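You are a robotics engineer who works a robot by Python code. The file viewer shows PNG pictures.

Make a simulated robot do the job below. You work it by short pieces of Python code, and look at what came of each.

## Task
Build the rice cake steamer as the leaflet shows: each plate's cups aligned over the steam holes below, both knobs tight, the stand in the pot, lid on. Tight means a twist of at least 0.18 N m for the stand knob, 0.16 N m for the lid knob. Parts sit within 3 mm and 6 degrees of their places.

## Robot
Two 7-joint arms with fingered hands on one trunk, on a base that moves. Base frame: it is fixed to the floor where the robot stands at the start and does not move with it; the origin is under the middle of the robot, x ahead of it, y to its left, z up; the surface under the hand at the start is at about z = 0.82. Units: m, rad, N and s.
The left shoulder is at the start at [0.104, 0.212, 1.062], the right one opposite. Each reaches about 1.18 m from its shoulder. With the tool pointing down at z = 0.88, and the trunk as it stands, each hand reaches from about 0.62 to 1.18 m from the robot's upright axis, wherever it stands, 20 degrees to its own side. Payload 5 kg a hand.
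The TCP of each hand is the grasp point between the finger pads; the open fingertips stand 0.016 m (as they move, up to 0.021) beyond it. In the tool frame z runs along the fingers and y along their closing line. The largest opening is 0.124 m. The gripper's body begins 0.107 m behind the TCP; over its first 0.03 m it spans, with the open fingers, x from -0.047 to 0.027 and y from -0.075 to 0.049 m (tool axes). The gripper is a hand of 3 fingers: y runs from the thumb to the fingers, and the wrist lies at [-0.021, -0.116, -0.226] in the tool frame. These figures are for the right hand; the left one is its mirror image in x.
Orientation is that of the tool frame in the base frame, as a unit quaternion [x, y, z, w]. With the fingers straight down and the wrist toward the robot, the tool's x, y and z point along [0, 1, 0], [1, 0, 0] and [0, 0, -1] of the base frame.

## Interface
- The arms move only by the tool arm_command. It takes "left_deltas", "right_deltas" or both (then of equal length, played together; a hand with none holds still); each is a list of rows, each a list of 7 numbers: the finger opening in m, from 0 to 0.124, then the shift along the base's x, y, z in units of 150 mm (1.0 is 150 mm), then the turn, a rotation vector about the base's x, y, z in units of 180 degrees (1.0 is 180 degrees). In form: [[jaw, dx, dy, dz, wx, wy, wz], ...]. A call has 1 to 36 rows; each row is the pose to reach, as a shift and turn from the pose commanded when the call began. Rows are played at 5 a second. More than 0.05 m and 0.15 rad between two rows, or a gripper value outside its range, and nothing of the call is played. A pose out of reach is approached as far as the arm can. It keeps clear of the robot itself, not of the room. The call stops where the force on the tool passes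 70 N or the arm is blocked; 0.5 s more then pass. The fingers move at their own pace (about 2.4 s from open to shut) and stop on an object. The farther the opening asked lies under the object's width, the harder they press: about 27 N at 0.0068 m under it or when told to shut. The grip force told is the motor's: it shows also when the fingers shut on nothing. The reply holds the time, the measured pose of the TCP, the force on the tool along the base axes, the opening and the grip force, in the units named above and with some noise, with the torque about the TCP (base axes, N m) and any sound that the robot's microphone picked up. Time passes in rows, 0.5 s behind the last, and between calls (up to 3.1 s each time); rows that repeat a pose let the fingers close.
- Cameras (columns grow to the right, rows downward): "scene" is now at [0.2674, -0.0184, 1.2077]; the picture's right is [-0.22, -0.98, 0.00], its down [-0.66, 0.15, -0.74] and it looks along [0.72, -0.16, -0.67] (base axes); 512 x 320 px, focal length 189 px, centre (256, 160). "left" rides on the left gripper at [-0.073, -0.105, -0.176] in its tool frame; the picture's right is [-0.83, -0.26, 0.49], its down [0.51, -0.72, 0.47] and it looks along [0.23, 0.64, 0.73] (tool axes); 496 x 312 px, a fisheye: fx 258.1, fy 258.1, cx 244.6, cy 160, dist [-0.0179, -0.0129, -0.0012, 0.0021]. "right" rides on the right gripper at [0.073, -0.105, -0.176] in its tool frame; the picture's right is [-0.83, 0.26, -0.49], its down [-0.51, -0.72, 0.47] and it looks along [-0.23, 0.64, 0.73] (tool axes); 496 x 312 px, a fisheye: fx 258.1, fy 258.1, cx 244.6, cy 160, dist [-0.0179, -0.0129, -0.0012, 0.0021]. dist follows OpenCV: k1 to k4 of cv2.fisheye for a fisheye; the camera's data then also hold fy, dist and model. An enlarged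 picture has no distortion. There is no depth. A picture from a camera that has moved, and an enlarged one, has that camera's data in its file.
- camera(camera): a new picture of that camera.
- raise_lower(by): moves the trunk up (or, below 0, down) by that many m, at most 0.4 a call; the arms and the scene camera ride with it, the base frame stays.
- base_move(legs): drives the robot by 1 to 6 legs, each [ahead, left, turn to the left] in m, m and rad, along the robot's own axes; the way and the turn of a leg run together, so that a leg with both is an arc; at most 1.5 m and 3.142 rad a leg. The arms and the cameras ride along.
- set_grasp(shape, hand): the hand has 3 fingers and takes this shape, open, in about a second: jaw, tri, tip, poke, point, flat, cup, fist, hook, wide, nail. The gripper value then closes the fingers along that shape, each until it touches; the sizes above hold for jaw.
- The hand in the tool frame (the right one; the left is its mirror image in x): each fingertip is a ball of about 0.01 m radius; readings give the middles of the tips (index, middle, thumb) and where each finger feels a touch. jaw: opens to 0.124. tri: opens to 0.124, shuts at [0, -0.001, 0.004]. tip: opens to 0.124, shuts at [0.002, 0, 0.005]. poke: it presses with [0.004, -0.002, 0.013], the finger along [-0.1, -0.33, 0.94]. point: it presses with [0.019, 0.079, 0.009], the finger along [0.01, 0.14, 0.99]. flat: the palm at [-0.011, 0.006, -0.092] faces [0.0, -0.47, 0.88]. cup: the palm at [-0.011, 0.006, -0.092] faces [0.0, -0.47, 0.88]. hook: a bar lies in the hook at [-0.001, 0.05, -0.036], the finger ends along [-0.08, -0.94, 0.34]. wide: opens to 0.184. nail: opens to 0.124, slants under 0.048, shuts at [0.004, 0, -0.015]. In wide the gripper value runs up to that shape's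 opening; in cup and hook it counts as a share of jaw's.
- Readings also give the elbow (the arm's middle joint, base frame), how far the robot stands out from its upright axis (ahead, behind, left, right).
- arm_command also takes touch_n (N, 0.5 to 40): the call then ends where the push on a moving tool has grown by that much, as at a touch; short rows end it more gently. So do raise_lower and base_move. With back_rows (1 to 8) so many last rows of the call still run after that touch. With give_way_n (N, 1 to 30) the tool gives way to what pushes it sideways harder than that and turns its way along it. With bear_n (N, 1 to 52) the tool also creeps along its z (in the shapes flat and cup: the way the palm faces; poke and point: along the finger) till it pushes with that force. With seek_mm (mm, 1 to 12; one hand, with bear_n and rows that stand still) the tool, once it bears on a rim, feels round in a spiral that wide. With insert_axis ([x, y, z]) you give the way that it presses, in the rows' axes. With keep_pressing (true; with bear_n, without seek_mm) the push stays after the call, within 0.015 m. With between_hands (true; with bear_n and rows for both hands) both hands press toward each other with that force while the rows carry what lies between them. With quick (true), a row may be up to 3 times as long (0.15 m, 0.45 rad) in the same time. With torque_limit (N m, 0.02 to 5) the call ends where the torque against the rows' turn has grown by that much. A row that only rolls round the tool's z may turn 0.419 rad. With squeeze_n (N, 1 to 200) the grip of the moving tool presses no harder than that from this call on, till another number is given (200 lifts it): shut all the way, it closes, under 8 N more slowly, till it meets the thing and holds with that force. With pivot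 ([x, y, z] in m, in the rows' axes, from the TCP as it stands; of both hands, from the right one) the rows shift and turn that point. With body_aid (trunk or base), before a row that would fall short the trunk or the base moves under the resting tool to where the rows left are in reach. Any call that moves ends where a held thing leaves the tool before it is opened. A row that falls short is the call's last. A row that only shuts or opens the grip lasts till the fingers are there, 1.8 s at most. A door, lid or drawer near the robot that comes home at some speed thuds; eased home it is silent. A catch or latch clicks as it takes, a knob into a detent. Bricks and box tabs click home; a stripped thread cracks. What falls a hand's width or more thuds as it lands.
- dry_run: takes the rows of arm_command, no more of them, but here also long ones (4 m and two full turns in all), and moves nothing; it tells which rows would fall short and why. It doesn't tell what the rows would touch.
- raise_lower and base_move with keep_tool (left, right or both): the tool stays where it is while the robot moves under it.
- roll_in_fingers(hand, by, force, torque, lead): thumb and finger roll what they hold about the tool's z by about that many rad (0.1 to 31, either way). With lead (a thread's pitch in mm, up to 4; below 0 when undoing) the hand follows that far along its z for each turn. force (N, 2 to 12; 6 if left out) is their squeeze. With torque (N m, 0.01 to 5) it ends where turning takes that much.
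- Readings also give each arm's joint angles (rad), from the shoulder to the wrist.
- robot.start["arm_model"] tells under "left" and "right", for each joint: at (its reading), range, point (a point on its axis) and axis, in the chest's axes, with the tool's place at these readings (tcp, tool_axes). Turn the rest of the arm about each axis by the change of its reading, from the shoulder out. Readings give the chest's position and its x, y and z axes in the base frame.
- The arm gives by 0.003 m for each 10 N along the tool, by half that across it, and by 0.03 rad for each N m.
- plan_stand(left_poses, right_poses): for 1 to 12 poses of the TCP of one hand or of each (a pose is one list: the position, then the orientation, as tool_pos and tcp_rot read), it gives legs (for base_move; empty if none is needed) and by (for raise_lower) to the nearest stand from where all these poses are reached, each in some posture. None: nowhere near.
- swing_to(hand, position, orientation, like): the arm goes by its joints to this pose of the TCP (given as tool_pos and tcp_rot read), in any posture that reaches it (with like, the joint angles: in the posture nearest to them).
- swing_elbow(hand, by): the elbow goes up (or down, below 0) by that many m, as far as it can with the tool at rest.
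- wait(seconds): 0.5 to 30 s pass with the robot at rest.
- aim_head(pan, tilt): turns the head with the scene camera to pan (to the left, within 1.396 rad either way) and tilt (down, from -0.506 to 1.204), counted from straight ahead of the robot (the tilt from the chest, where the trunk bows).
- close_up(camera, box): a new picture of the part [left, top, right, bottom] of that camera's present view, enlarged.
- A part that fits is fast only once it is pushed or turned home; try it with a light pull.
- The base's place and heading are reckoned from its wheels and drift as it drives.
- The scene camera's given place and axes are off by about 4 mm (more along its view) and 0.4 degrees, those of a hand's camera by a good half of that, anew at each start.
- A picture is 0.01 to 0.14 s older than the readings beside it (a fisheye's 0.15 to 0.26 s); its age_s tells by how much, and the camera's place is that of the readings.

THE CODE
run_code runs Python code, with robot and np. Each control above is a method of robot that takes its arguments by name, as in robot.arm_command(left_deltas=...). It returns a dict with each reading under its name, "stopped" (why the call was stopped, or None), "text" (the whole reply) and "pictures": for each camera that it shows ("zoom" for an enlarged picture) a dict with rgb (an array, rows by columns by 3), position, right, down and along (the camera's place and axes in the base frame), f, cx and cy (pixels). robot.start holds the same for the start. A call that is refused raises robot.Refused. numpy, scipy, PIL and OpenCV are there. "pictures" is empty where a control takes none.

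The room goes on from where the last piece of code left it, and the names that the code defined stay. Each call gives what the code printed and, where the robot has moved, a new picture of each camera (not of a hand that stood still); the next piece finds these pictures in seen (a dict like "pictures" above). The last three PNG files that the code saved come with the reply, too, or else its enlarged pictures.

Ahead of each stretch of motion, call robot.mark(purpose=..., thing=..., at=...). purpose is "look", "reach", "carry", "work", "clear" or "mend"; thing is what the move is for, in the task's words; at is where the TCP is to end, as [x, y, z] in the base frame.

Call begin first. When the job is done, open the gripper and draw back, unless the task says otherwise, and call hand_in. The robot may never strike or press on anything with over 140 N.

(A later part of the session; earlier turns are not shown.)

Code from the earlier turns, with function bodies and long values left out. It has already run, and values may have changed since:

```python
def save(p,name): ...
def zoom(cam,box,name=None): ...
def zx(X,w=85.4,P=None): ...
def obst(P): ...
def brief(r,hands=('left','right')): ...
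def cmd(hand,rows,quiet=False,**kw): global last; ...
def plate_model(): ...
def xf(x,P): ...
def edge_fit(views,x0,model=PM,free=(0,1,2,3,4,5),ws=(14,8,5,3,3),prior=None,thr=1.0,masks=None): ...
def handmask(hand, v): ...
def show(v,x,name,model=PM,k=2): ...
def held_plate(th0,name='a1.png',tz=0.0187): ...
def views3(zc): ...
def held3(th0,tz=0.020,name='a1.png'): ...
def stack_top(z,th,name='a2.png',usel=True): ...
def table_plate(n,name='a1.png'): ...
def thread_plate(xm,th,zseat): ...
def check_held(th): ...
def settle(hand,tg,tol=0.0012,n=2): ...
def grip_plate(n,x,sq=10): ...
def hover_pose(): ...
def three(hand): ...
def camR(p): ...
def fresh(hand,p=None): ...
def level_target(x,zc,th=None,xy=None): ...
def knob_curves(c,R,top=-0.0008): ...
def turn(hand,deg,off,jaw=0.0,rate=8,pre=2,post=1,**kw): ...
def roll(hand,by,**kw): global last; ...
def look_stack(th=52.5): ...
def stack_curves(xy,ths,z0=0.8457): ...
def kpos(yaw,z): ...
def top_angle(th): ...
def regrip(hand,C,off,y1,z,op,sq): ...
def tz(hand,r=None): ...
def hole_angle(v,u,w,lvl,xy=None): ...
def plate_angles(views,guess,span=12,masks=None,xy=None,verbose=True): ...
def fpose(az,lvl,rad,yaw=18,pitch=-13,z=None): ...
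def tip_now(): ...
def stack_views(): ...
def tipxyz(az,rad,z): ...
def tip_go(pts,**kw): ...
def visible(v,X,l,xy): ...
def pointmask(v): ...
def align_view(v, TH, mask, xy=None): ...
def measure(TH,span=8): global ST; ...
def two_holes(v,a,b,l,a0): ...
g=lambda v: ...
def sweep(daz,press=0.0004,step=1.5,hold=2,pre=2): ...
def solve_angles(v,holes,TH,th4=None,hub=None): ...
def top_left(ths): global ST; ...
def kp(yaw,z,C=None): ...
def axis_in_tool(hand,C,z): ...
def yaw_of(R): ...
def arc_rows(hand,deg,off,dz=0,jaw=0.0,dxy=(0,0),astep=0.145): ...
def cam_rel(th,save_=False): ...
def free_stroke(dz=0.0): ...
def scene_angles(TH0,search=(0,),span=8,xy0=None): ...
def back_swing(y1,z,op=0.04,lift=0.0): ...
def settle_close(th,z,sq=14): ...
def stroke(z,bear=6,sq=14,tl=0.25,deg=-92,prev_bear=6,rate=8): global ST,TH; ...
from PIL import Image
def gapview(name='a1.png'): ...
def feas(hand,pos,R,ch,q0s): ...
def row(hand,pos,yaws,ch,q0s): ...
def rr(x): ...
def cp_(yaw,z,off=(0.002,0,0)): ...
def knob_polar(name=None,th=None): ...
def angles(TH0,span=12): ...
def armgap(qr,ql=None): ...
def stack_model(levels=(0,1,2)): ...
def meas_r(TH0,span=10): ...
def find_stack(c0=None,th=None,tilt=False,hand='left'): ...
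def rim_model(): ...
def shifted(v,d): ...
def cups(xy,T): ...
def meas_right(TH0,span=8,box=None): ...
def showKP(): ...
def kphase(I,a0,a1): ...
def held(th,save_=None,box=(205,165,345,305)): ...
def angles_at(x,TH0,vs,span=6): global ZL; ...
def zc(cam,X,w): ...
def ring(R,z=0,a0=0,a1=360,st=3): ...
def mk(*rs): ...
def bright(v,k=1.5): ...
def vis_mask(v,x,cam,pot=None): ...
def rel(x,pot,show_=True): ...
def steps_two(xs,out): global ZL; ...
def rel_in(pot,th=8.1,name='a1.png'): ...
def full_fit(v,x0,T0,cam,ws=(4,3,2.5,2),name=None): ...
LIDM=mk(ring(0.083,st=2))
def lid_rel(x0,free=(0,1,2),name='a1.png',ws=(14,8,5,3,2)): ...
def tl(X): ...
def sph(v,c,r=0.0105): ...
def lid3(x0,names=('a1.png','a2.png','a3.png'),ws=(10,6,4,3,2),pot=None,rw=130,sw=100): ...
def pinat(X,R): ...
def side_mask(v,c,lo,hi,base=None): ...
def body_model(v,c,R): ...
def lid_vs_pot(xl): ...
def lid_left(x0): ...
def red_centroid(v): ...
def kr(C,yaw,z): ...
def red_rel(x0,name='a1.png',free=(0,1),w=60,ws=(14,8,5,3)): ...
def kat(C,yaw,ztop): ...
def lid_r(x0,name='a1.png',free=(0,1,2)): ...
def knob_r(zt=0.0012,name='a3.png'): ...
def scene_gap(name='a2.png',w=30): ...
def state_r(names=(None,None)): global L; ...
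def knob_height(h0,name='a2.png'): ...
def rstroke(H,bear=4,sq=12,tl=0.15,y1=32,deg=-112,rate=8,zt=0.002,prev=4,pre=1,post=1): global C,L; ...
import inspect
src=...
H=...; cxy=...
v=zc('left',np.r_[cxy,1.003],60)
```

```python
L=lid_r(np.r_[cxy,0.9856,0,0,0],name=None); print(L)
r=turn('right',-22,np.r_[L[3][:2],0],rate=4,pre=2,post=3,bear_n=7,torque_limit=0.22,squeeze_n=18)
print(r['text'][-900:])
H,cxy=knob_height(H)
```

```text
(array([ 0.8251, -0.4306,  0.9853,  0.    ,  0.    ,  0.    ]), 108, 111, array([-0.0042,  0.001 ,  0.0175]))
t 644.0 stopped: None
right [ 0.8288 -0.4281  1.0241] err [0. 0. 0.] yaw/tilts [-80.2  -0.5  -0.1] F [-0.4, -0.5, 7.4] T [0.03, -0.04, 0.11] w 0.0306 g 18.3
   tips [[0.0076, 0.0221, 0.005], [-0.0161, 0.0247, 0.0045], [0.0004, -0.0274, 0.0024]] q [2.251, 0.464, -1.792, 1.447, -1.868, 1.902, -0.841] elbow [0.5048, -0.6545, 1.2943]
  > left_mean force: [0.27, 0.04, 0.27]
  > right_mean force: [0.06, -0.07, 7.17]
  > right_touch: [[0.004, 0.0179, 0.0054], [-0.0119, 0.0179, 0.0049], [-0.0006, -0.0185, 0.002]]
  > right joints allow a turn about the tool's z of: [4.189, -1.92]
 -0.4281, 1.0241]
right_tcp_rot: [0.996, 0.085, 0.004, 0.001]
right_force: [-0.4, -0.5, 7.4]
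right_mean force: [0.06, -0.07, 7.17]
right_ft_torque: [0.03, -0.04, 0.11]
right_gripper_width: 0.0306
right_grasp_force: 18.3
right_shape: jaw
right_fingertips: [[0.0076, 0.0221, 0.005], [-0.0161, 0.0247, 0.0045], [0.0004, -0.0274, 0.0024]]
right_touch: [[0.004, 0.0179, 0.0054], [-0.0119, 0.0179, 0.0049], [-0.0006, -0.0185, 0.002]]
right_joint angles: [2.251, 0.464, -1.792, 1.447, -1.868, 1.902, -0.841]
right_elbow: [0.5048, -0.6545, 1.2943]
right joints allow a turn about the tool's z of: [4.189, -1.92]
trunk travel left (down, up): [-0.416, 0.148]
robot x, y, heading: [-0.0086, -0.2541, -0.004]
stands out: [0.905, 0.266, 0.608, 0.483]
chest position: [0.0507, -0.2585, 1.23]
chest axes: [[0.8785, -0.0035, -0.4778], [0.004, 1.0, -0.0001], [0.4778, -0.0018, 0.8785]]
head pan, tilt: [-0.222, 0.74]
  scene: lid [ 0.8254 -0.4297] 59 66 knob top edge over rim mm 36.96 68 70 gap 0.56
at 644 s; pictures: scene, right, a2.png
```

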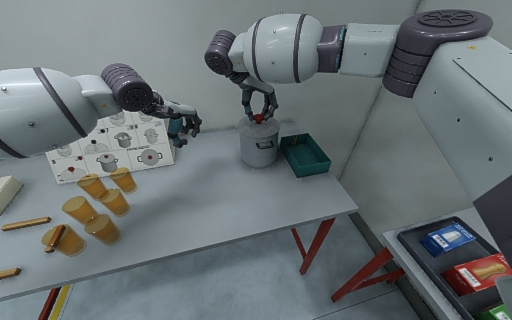

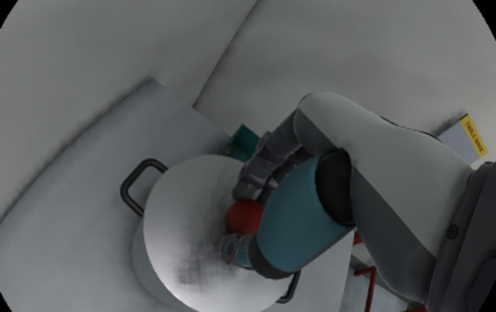

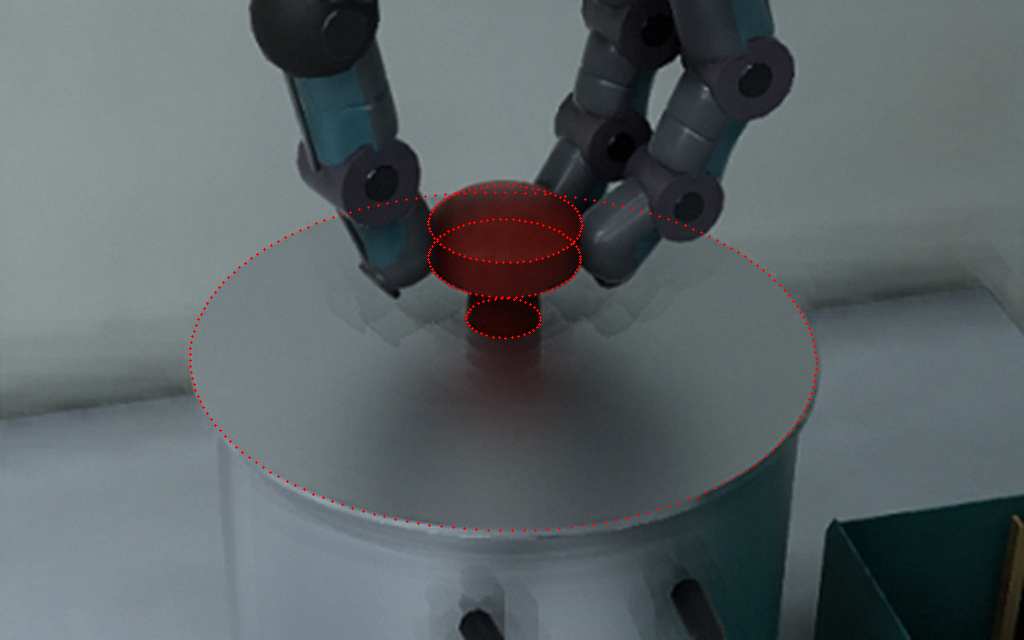

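```python
C=cxy+[-0.0003,-0.0008]
r=rstroke(H,bear=11,sq=22,tl=0.24,deg=-45,rate=5,zt=0.0035,prev=7,pre=3,post=2)
if r is not None:
    print(r['stopped'], r.get('right_mean force'), r['right_gripper_width'], r['right_touch'], r['right_tool_pos'])
    print([robot.camera(camera='scene').get('right_ft_torque') for _ in range(1)])
v=zx(np.r_[C,0.995],70); save(bright(v,1.4),'b1.png')
```

```text
open: axis [-2.1  1.1] edge z 1.6 fit 108 108 corr [-1.2  1.7  1.9]
t 653.4 stopped: stopped in row 8 (right hand): the torque grew by the amount asked; the commanded pose is now the measured one
right [ 0.8223 -0.4262  1.0259] err [0. 0. 0.] yaw/tilts [14.7 -0.5  0.1] F [0.0, -0.3, 1.4] T [0.01, 0.03, 0.11] w 0.0323 g 21.8
   tips [[0.0089, 0.0221, 0.0033], [-0.0151, 0.0265, 0.0042], [0.0018, -0.026, 0.0031]] q [2.271, 0.819, -1.785, 1.74, -1.897, 0.984, -2.346] elbow [0.4101, -0.7964, 1.2827]
  > right_touch: [[0.0044, 0.0171, 0.0039], [-0.013, 0.019, 0.0039], [-0.0001, -0.0179, 0.0032]]
  > right joints allow a turn about the tool's z of: [5.76, -0.349]
  > stopped in row 8 (right hand): the torque grew by the amount asked; the commanded pose is now the measured one
  F [0.0, -0.3, 1.4] T [0.01, 0.03, 0.11] yaw 14.7 touch z [0.0039, 0.0039, 0.0032]
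stopped in row 8 (right hand): the torque grew by the amount asked; the commanded pose is now the measured one None 0.0323 [[0.0044, 0.0171, 0.0039], [-0.013, 0.019, 0.0039], [-0.0001, -0.0179, 0.0032]] [0.8223, -0.4262, 1.0259]
[None]
at 654 s; pictures: scene, right, b1.png
```

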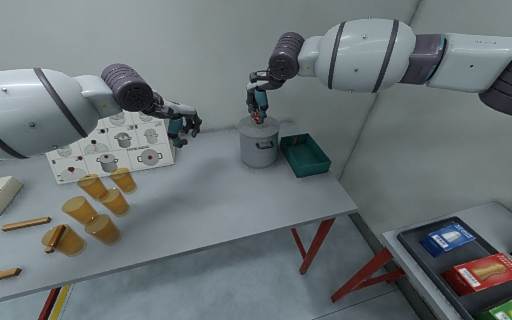

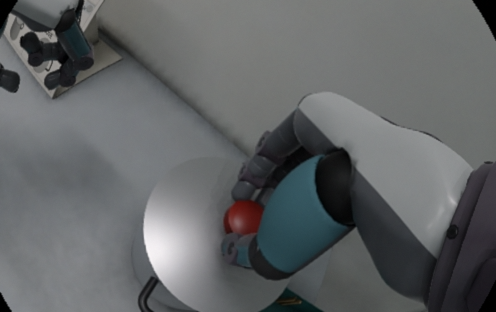

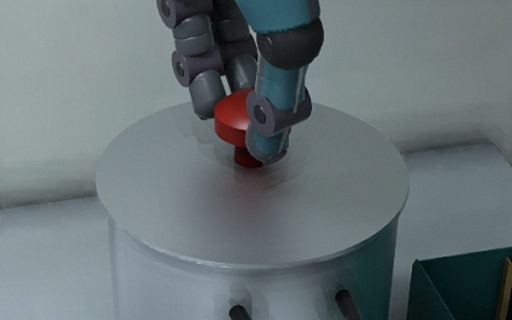

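```python
L=lid_r(np.r_[C,0.9856,0,0,0],name=None); print(L)
r=turn('right',-10,np.r_[L[3][:2],0],rate=3,pre=3,post=0,bear_n=12,torque_limit=0.19,squeeze_n=22)
v=zx(np.r_[C,0.995],70); save(bright(v,1.4),'b1.png')
L=lid_r(L[0],name=None); print(L)
```

```text
(array([ 0.8257, -0.4301,  0.9855,  0.    ,  0.    ,  0.    ]), 101, 101, array([-0.005 ,  0.0016,  0.0193]))
t 656.0 stopped: None
right [ 0.8234 -0.4242  1.0256] err [0. 0. 0.] yaw/tilts [ 4.9 -0.6  0. ] F [0.0, -0.1, 11.5] T [0.0, 0.06, 0.27] w 0.0321 g 21.4
   tips [[0.009, 0.0219, 0.0041], [-0.0159, 0.0262, 0.0039], [-0.002, -0.0251, 0.0027]] q [2.271, 0.794, -1.787, 1.758, -1.995, 1.073, -2.122] elbow [0.4199, -0.7924, 1.2879]
  > right_touch: [[0.0037, 0.0168, 0.0039], [-0.013, 0.0204, 0.0039], [-0.0023, -0.018, 0.0026]]
  > right joints allow a turn about the tool's z of: [5.585, -0.524]
(array([ 0.8261, -0.4308,  0.9856,  0.    ,  0.    ,  0.    ]), 103, 104, array([-0.0062,  0.0022,  0.0185]))
at 656 s; pictures: scene, right, b1.png
```

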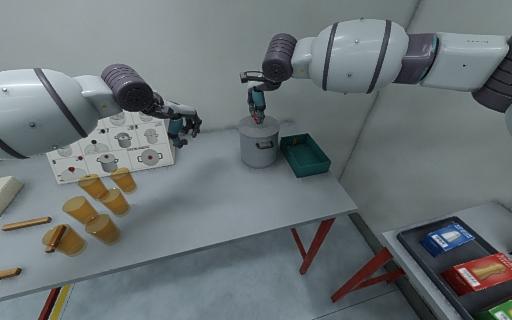

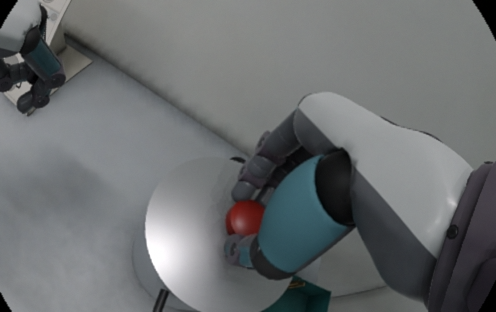

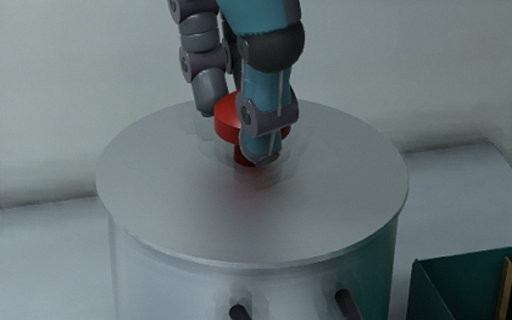

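```python
v=zc('left',np.r_[C,1.001],42)
save(bright(v,2.0),'b2.png')
v=zx(np.r_[C,1.003],30); save(bright(v,2.0),'b1.png')
```

```text
at 656 s; pictures: b2.png, b1.png
```

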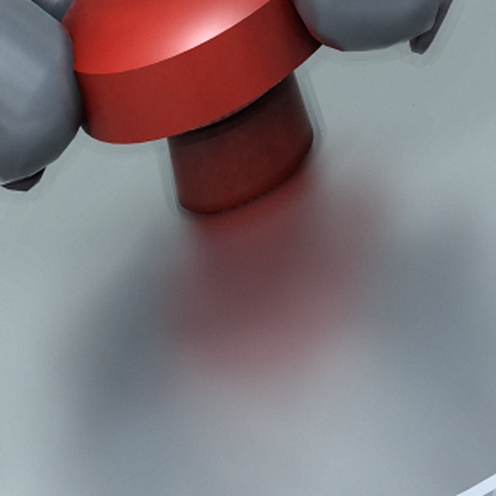

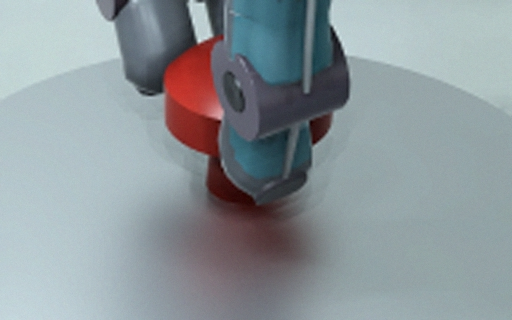

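```python
p,R=fresh('right')
robot.mark(purpose='clear', thing='red lid knob', at=[float(p[0]-0.085),float(p[1]-0.03),float(p[2]+0.085)])
piv=R@np.r_[L[3][:2],0]
def row(j,d,deg): return [float(j),*[float(x/0.15) for x in d],0.0,0.0,float(deg/180)]
rows=[row(0,[0,0,0.002],4),row(0.06,[0,0,0.0032],7),row(0.06,[0,0,0.0035],7),row(0.06,[0,0,0.010],7),row(0.06,[0,0,0.028],7),
      row(0.06,[-0.008,-0.003,0.052],7),row(0.06,[-0.028,-0.010,0.072],7),row(0.06,[-0.055,-0.02,0.083],7),row(0.06,[-0.076,-0.027,0.087],7),row(0.06,[-0.085,-0.03,0.088],7)]
print(robot.dry_run(right_deltas=rows)['text'])
r=cmd('right',rows[:3],pivot=[float(x) for x in piv])
print(r.get('right_touch'), r['right_gripper_width'])
if not r['stopped'] and r['right_gripper_width']>0.045:
    base=np.array(rows[2]); rest=[[w[0],*[float(x) for x in (np.array(w)-base)[1:]]] for w in rows[3:]]
    r=cmd('right',rest)
v=zx(np.r_[C,0.97],85); save(bright(v,1.4),'b1.png')
```

```text
every row is in reach
right fingertips at the last pose, as now bent (base frame): [[0.759, -0.442, 1.104], [0.768, -0.465, 1.104], [0.714, -0.462, 1.104]]
t 657.1 stopped: None
right [ 0.8231 -0.4244  1.0231] err [-0.3 -0.2 -6. ] yaw/tilts [11.4 -0.2  0.1] F [0.4, -0.3, -0.9] T [-0.01, -0.03, 0.02] w 0.0405 g 0.1
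   tips [[0.0091, 0.0278, 0.0048], [-0.0163, 0.0308, 0.0049], [-0.0022, -0.031, 0.0029]] q [2.262, 0.813, -1.778, 1.747, -1.936, 1.014, -2.271] elbow [0.4178, -0.7949, 1.2831]
  > right joints allow a turn about the tool's z of: [5.76, -0.349]
None 0.0405
at 657 s; pictures: scene, right, b1.png
```

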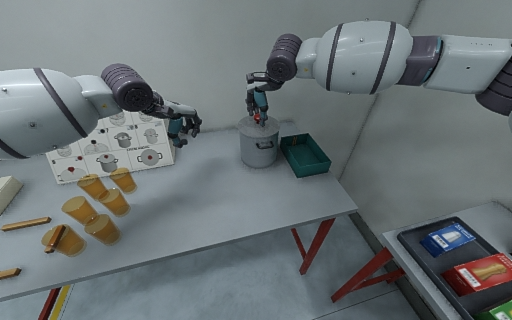

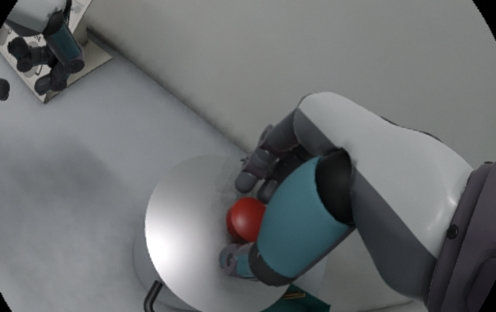

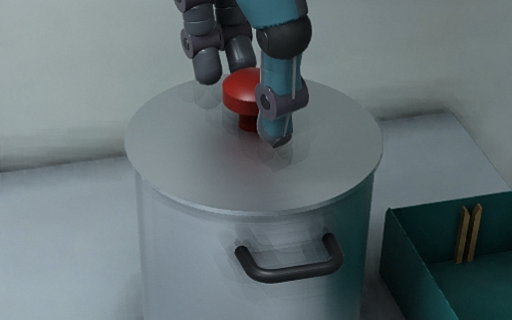

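```python
base=np.array(rows[2]); rest=[[w[0],*[float(x) for x in (np.array(w)-base)[1:]]] for w in rows[3:]]
r=cmd('right',rest)
H,cxy=knob_height(H,name='a3.png')
v=zc('left',np.r_[C,0.99],150)
xl,n,N=edge_fit([v],np.r_[C,0.9854,0,0,0],model=LIDM,free=(0,1),ws=(8,5,3,2),masks=[handmask('left',v)]); print('left cam lid',xl,n,N)
e=lid_vs_pot(xl)
```

```text
t 659.2 stopped: None
right [ 0.7387 -0.4547  1.1076] err [ 0.3 -0.5 -6. ] yaw/tilts [11.4 -0.5  0.2] F [-0.1, 0.6, -0.7] T [0.01, -0.04, 0.03] w 0.0595 g 0.1
   tips [[0.0087, 0.0395, 0.0051], [-0.0158, 0.0395, 0.0057], [0.0003, -0.0407, 0.0034]] q [2.37, 0.969, -1.716, 1.963, -1.861, 1.152, -2.262] elbow [0.3524, -0.8435, 1.3095]
  > right joints allow a turn about the tool's z of: [5.585, -0.524]
  scene: lid [ 0.8257 -0.4302] 89 98 knob top edge over rim mm 37.11 67 69 gap 0.71
left cam lid [ 0.826  -0.4304  0.9854  0.      0.      0.    ] 155 156
scene lid [ 0.8261 -0.4302] 83 95 body edges mm [-0.2 -0.6] lateral lid-pot mm 0.9 dir [0.24 0.97]
right lid [ 0.8224 -0.4312] 76 84 body edges mm [-5.7 -3.3] lateral lid-pot mm 3.7 dir [0.14 0.99]
lid-pot by lateral offsets mm [-24.3   7.1] by left cam [-0.5  0.5]
at 659 s; pictures: scene, right, a3.png, a1.png, a2.png
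```

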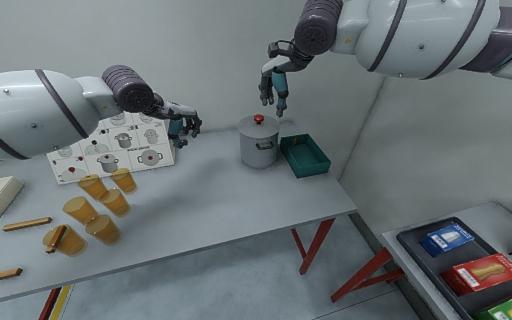

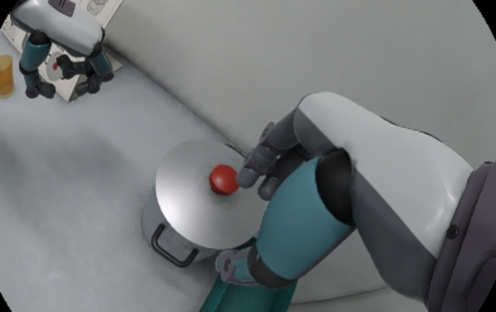

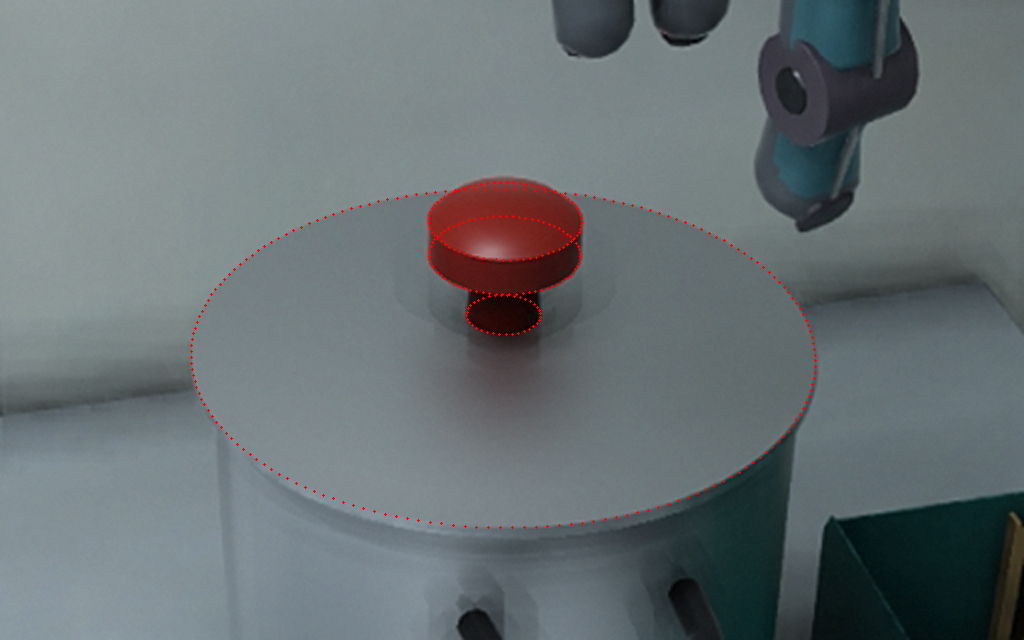

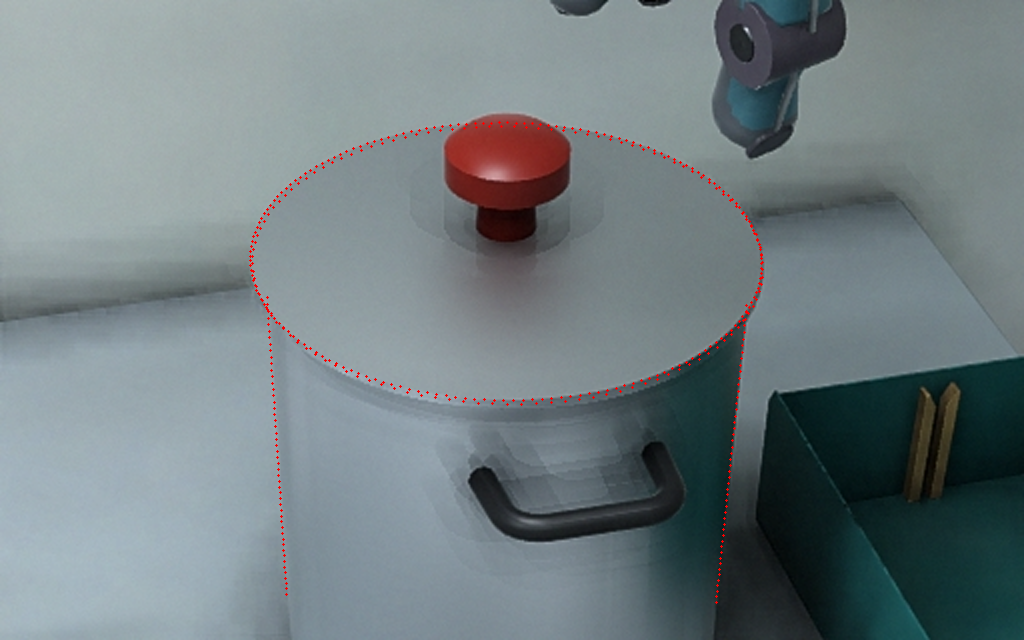

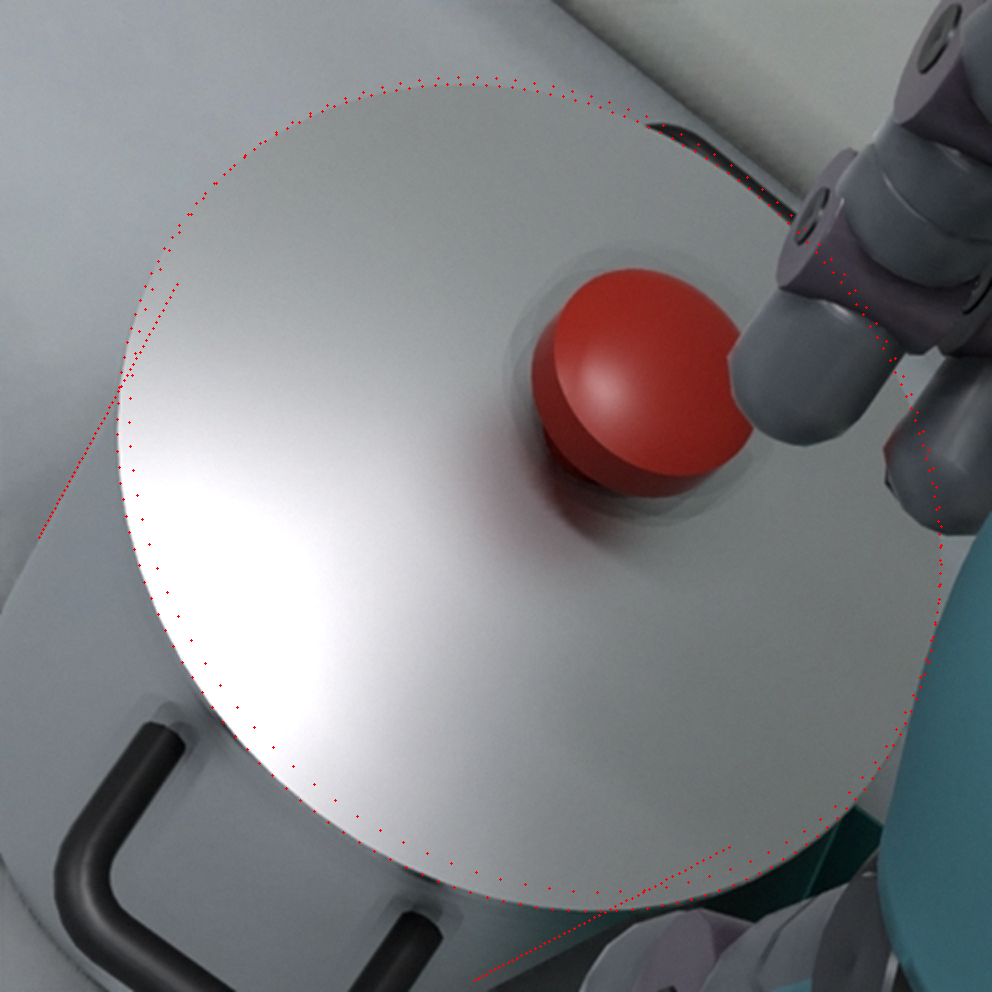

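```python
src=inspect.getsource(lid_vs_pot).replace("'right':zc('right',[*POT,0.96],125)","'left':zc('left',[*POT,0.95],190)").replace('def lid_vs_pot','def lid_vs_pot2')
exec(src)
e=lid_vs_pot2(xl)
v=zoom('scene',[0,80,360,305]); save(bright(v,1.2),'a3.png')
```

```text
scene lid [ 0.8261 -0.4303] 87 96 body edges mm [-0.2 -0.5] lateral lid-pot mm 0.9 dir [0.24 0.97]
left lid [ 0.8256 -0.4299] 88 92 body edges mm [-0.8 -0.7] lateral lid-pot mm 0.6 dir [0.83 0.56]
lid-pot by lateral offsets mm [0.1 0.9] by left cam [-0.5  0.5]
at 659 s; pictures: a1.png, a2.png, a3.png
```

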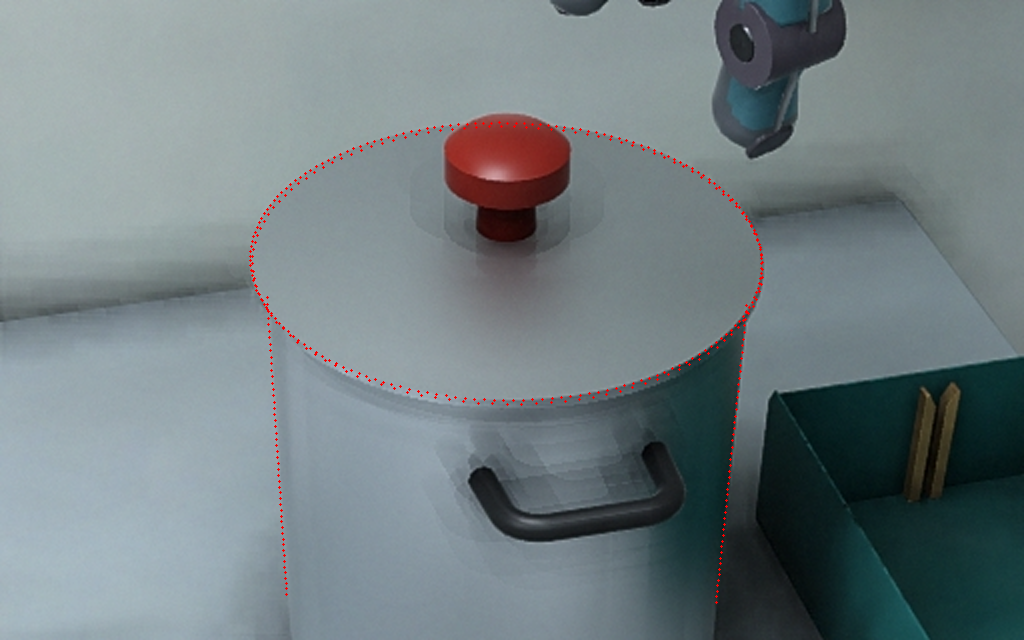

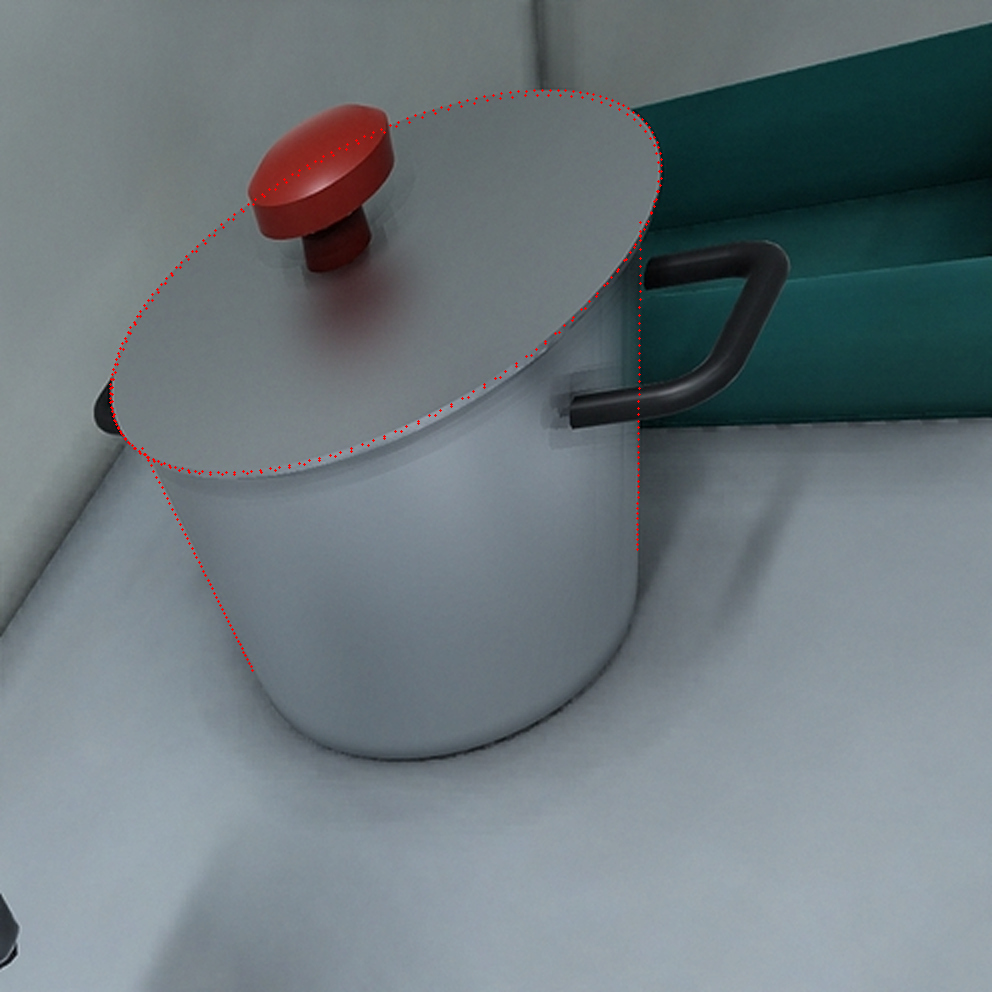

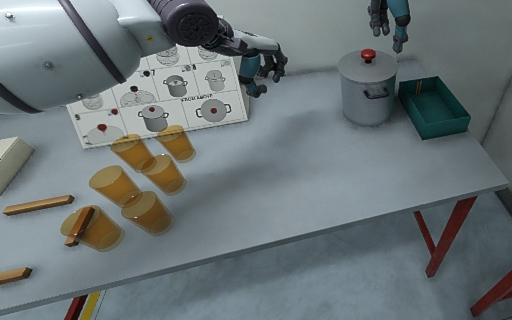

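```python
v=zoom('scene',[40,100,185,191]); save(np.array(Image.fromarray(bright(v,1.15)['rgb']).resize((1024,640),Image.LANCZOS)),'a1.png')
P=robot.camera(camera='right')['pictures']['right']
v=zoom('right',[0,0,130,130]); save(bright(v,1.3),'a2.png')
```

```text
at 659 s; pictures: a1.png, a2.png
```

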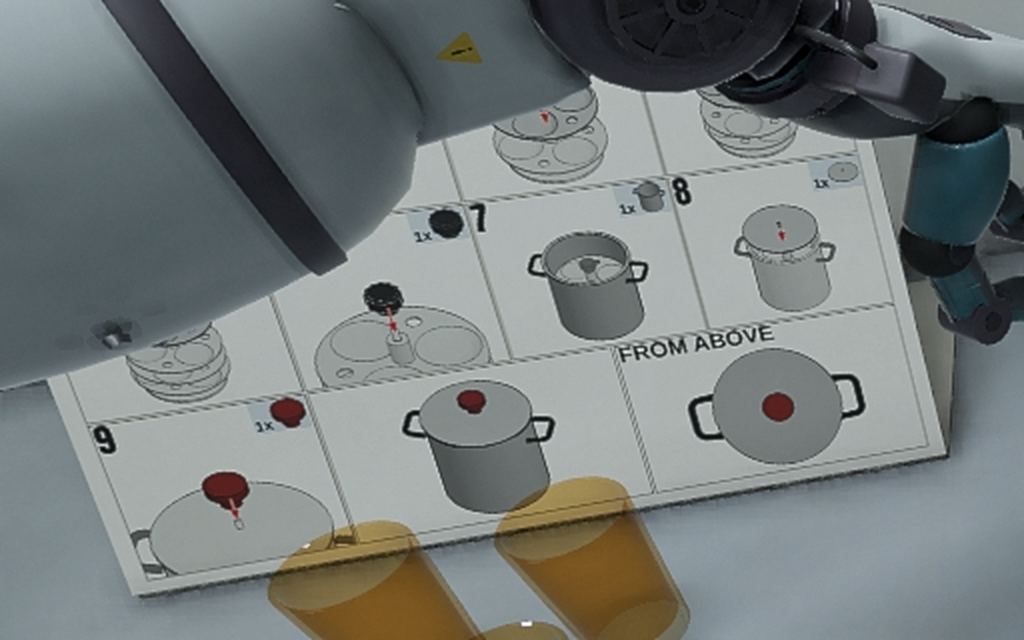

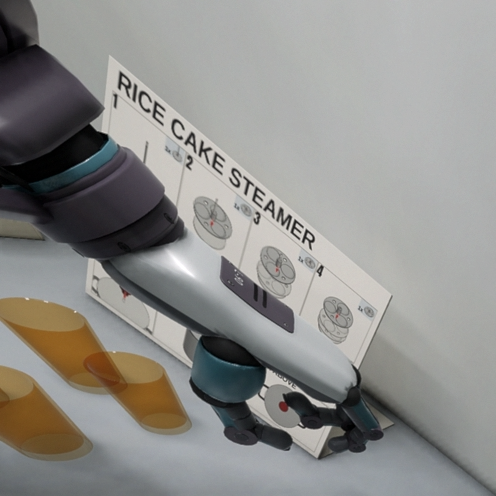

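Request:
hand_in()

```text
Handed in.
```

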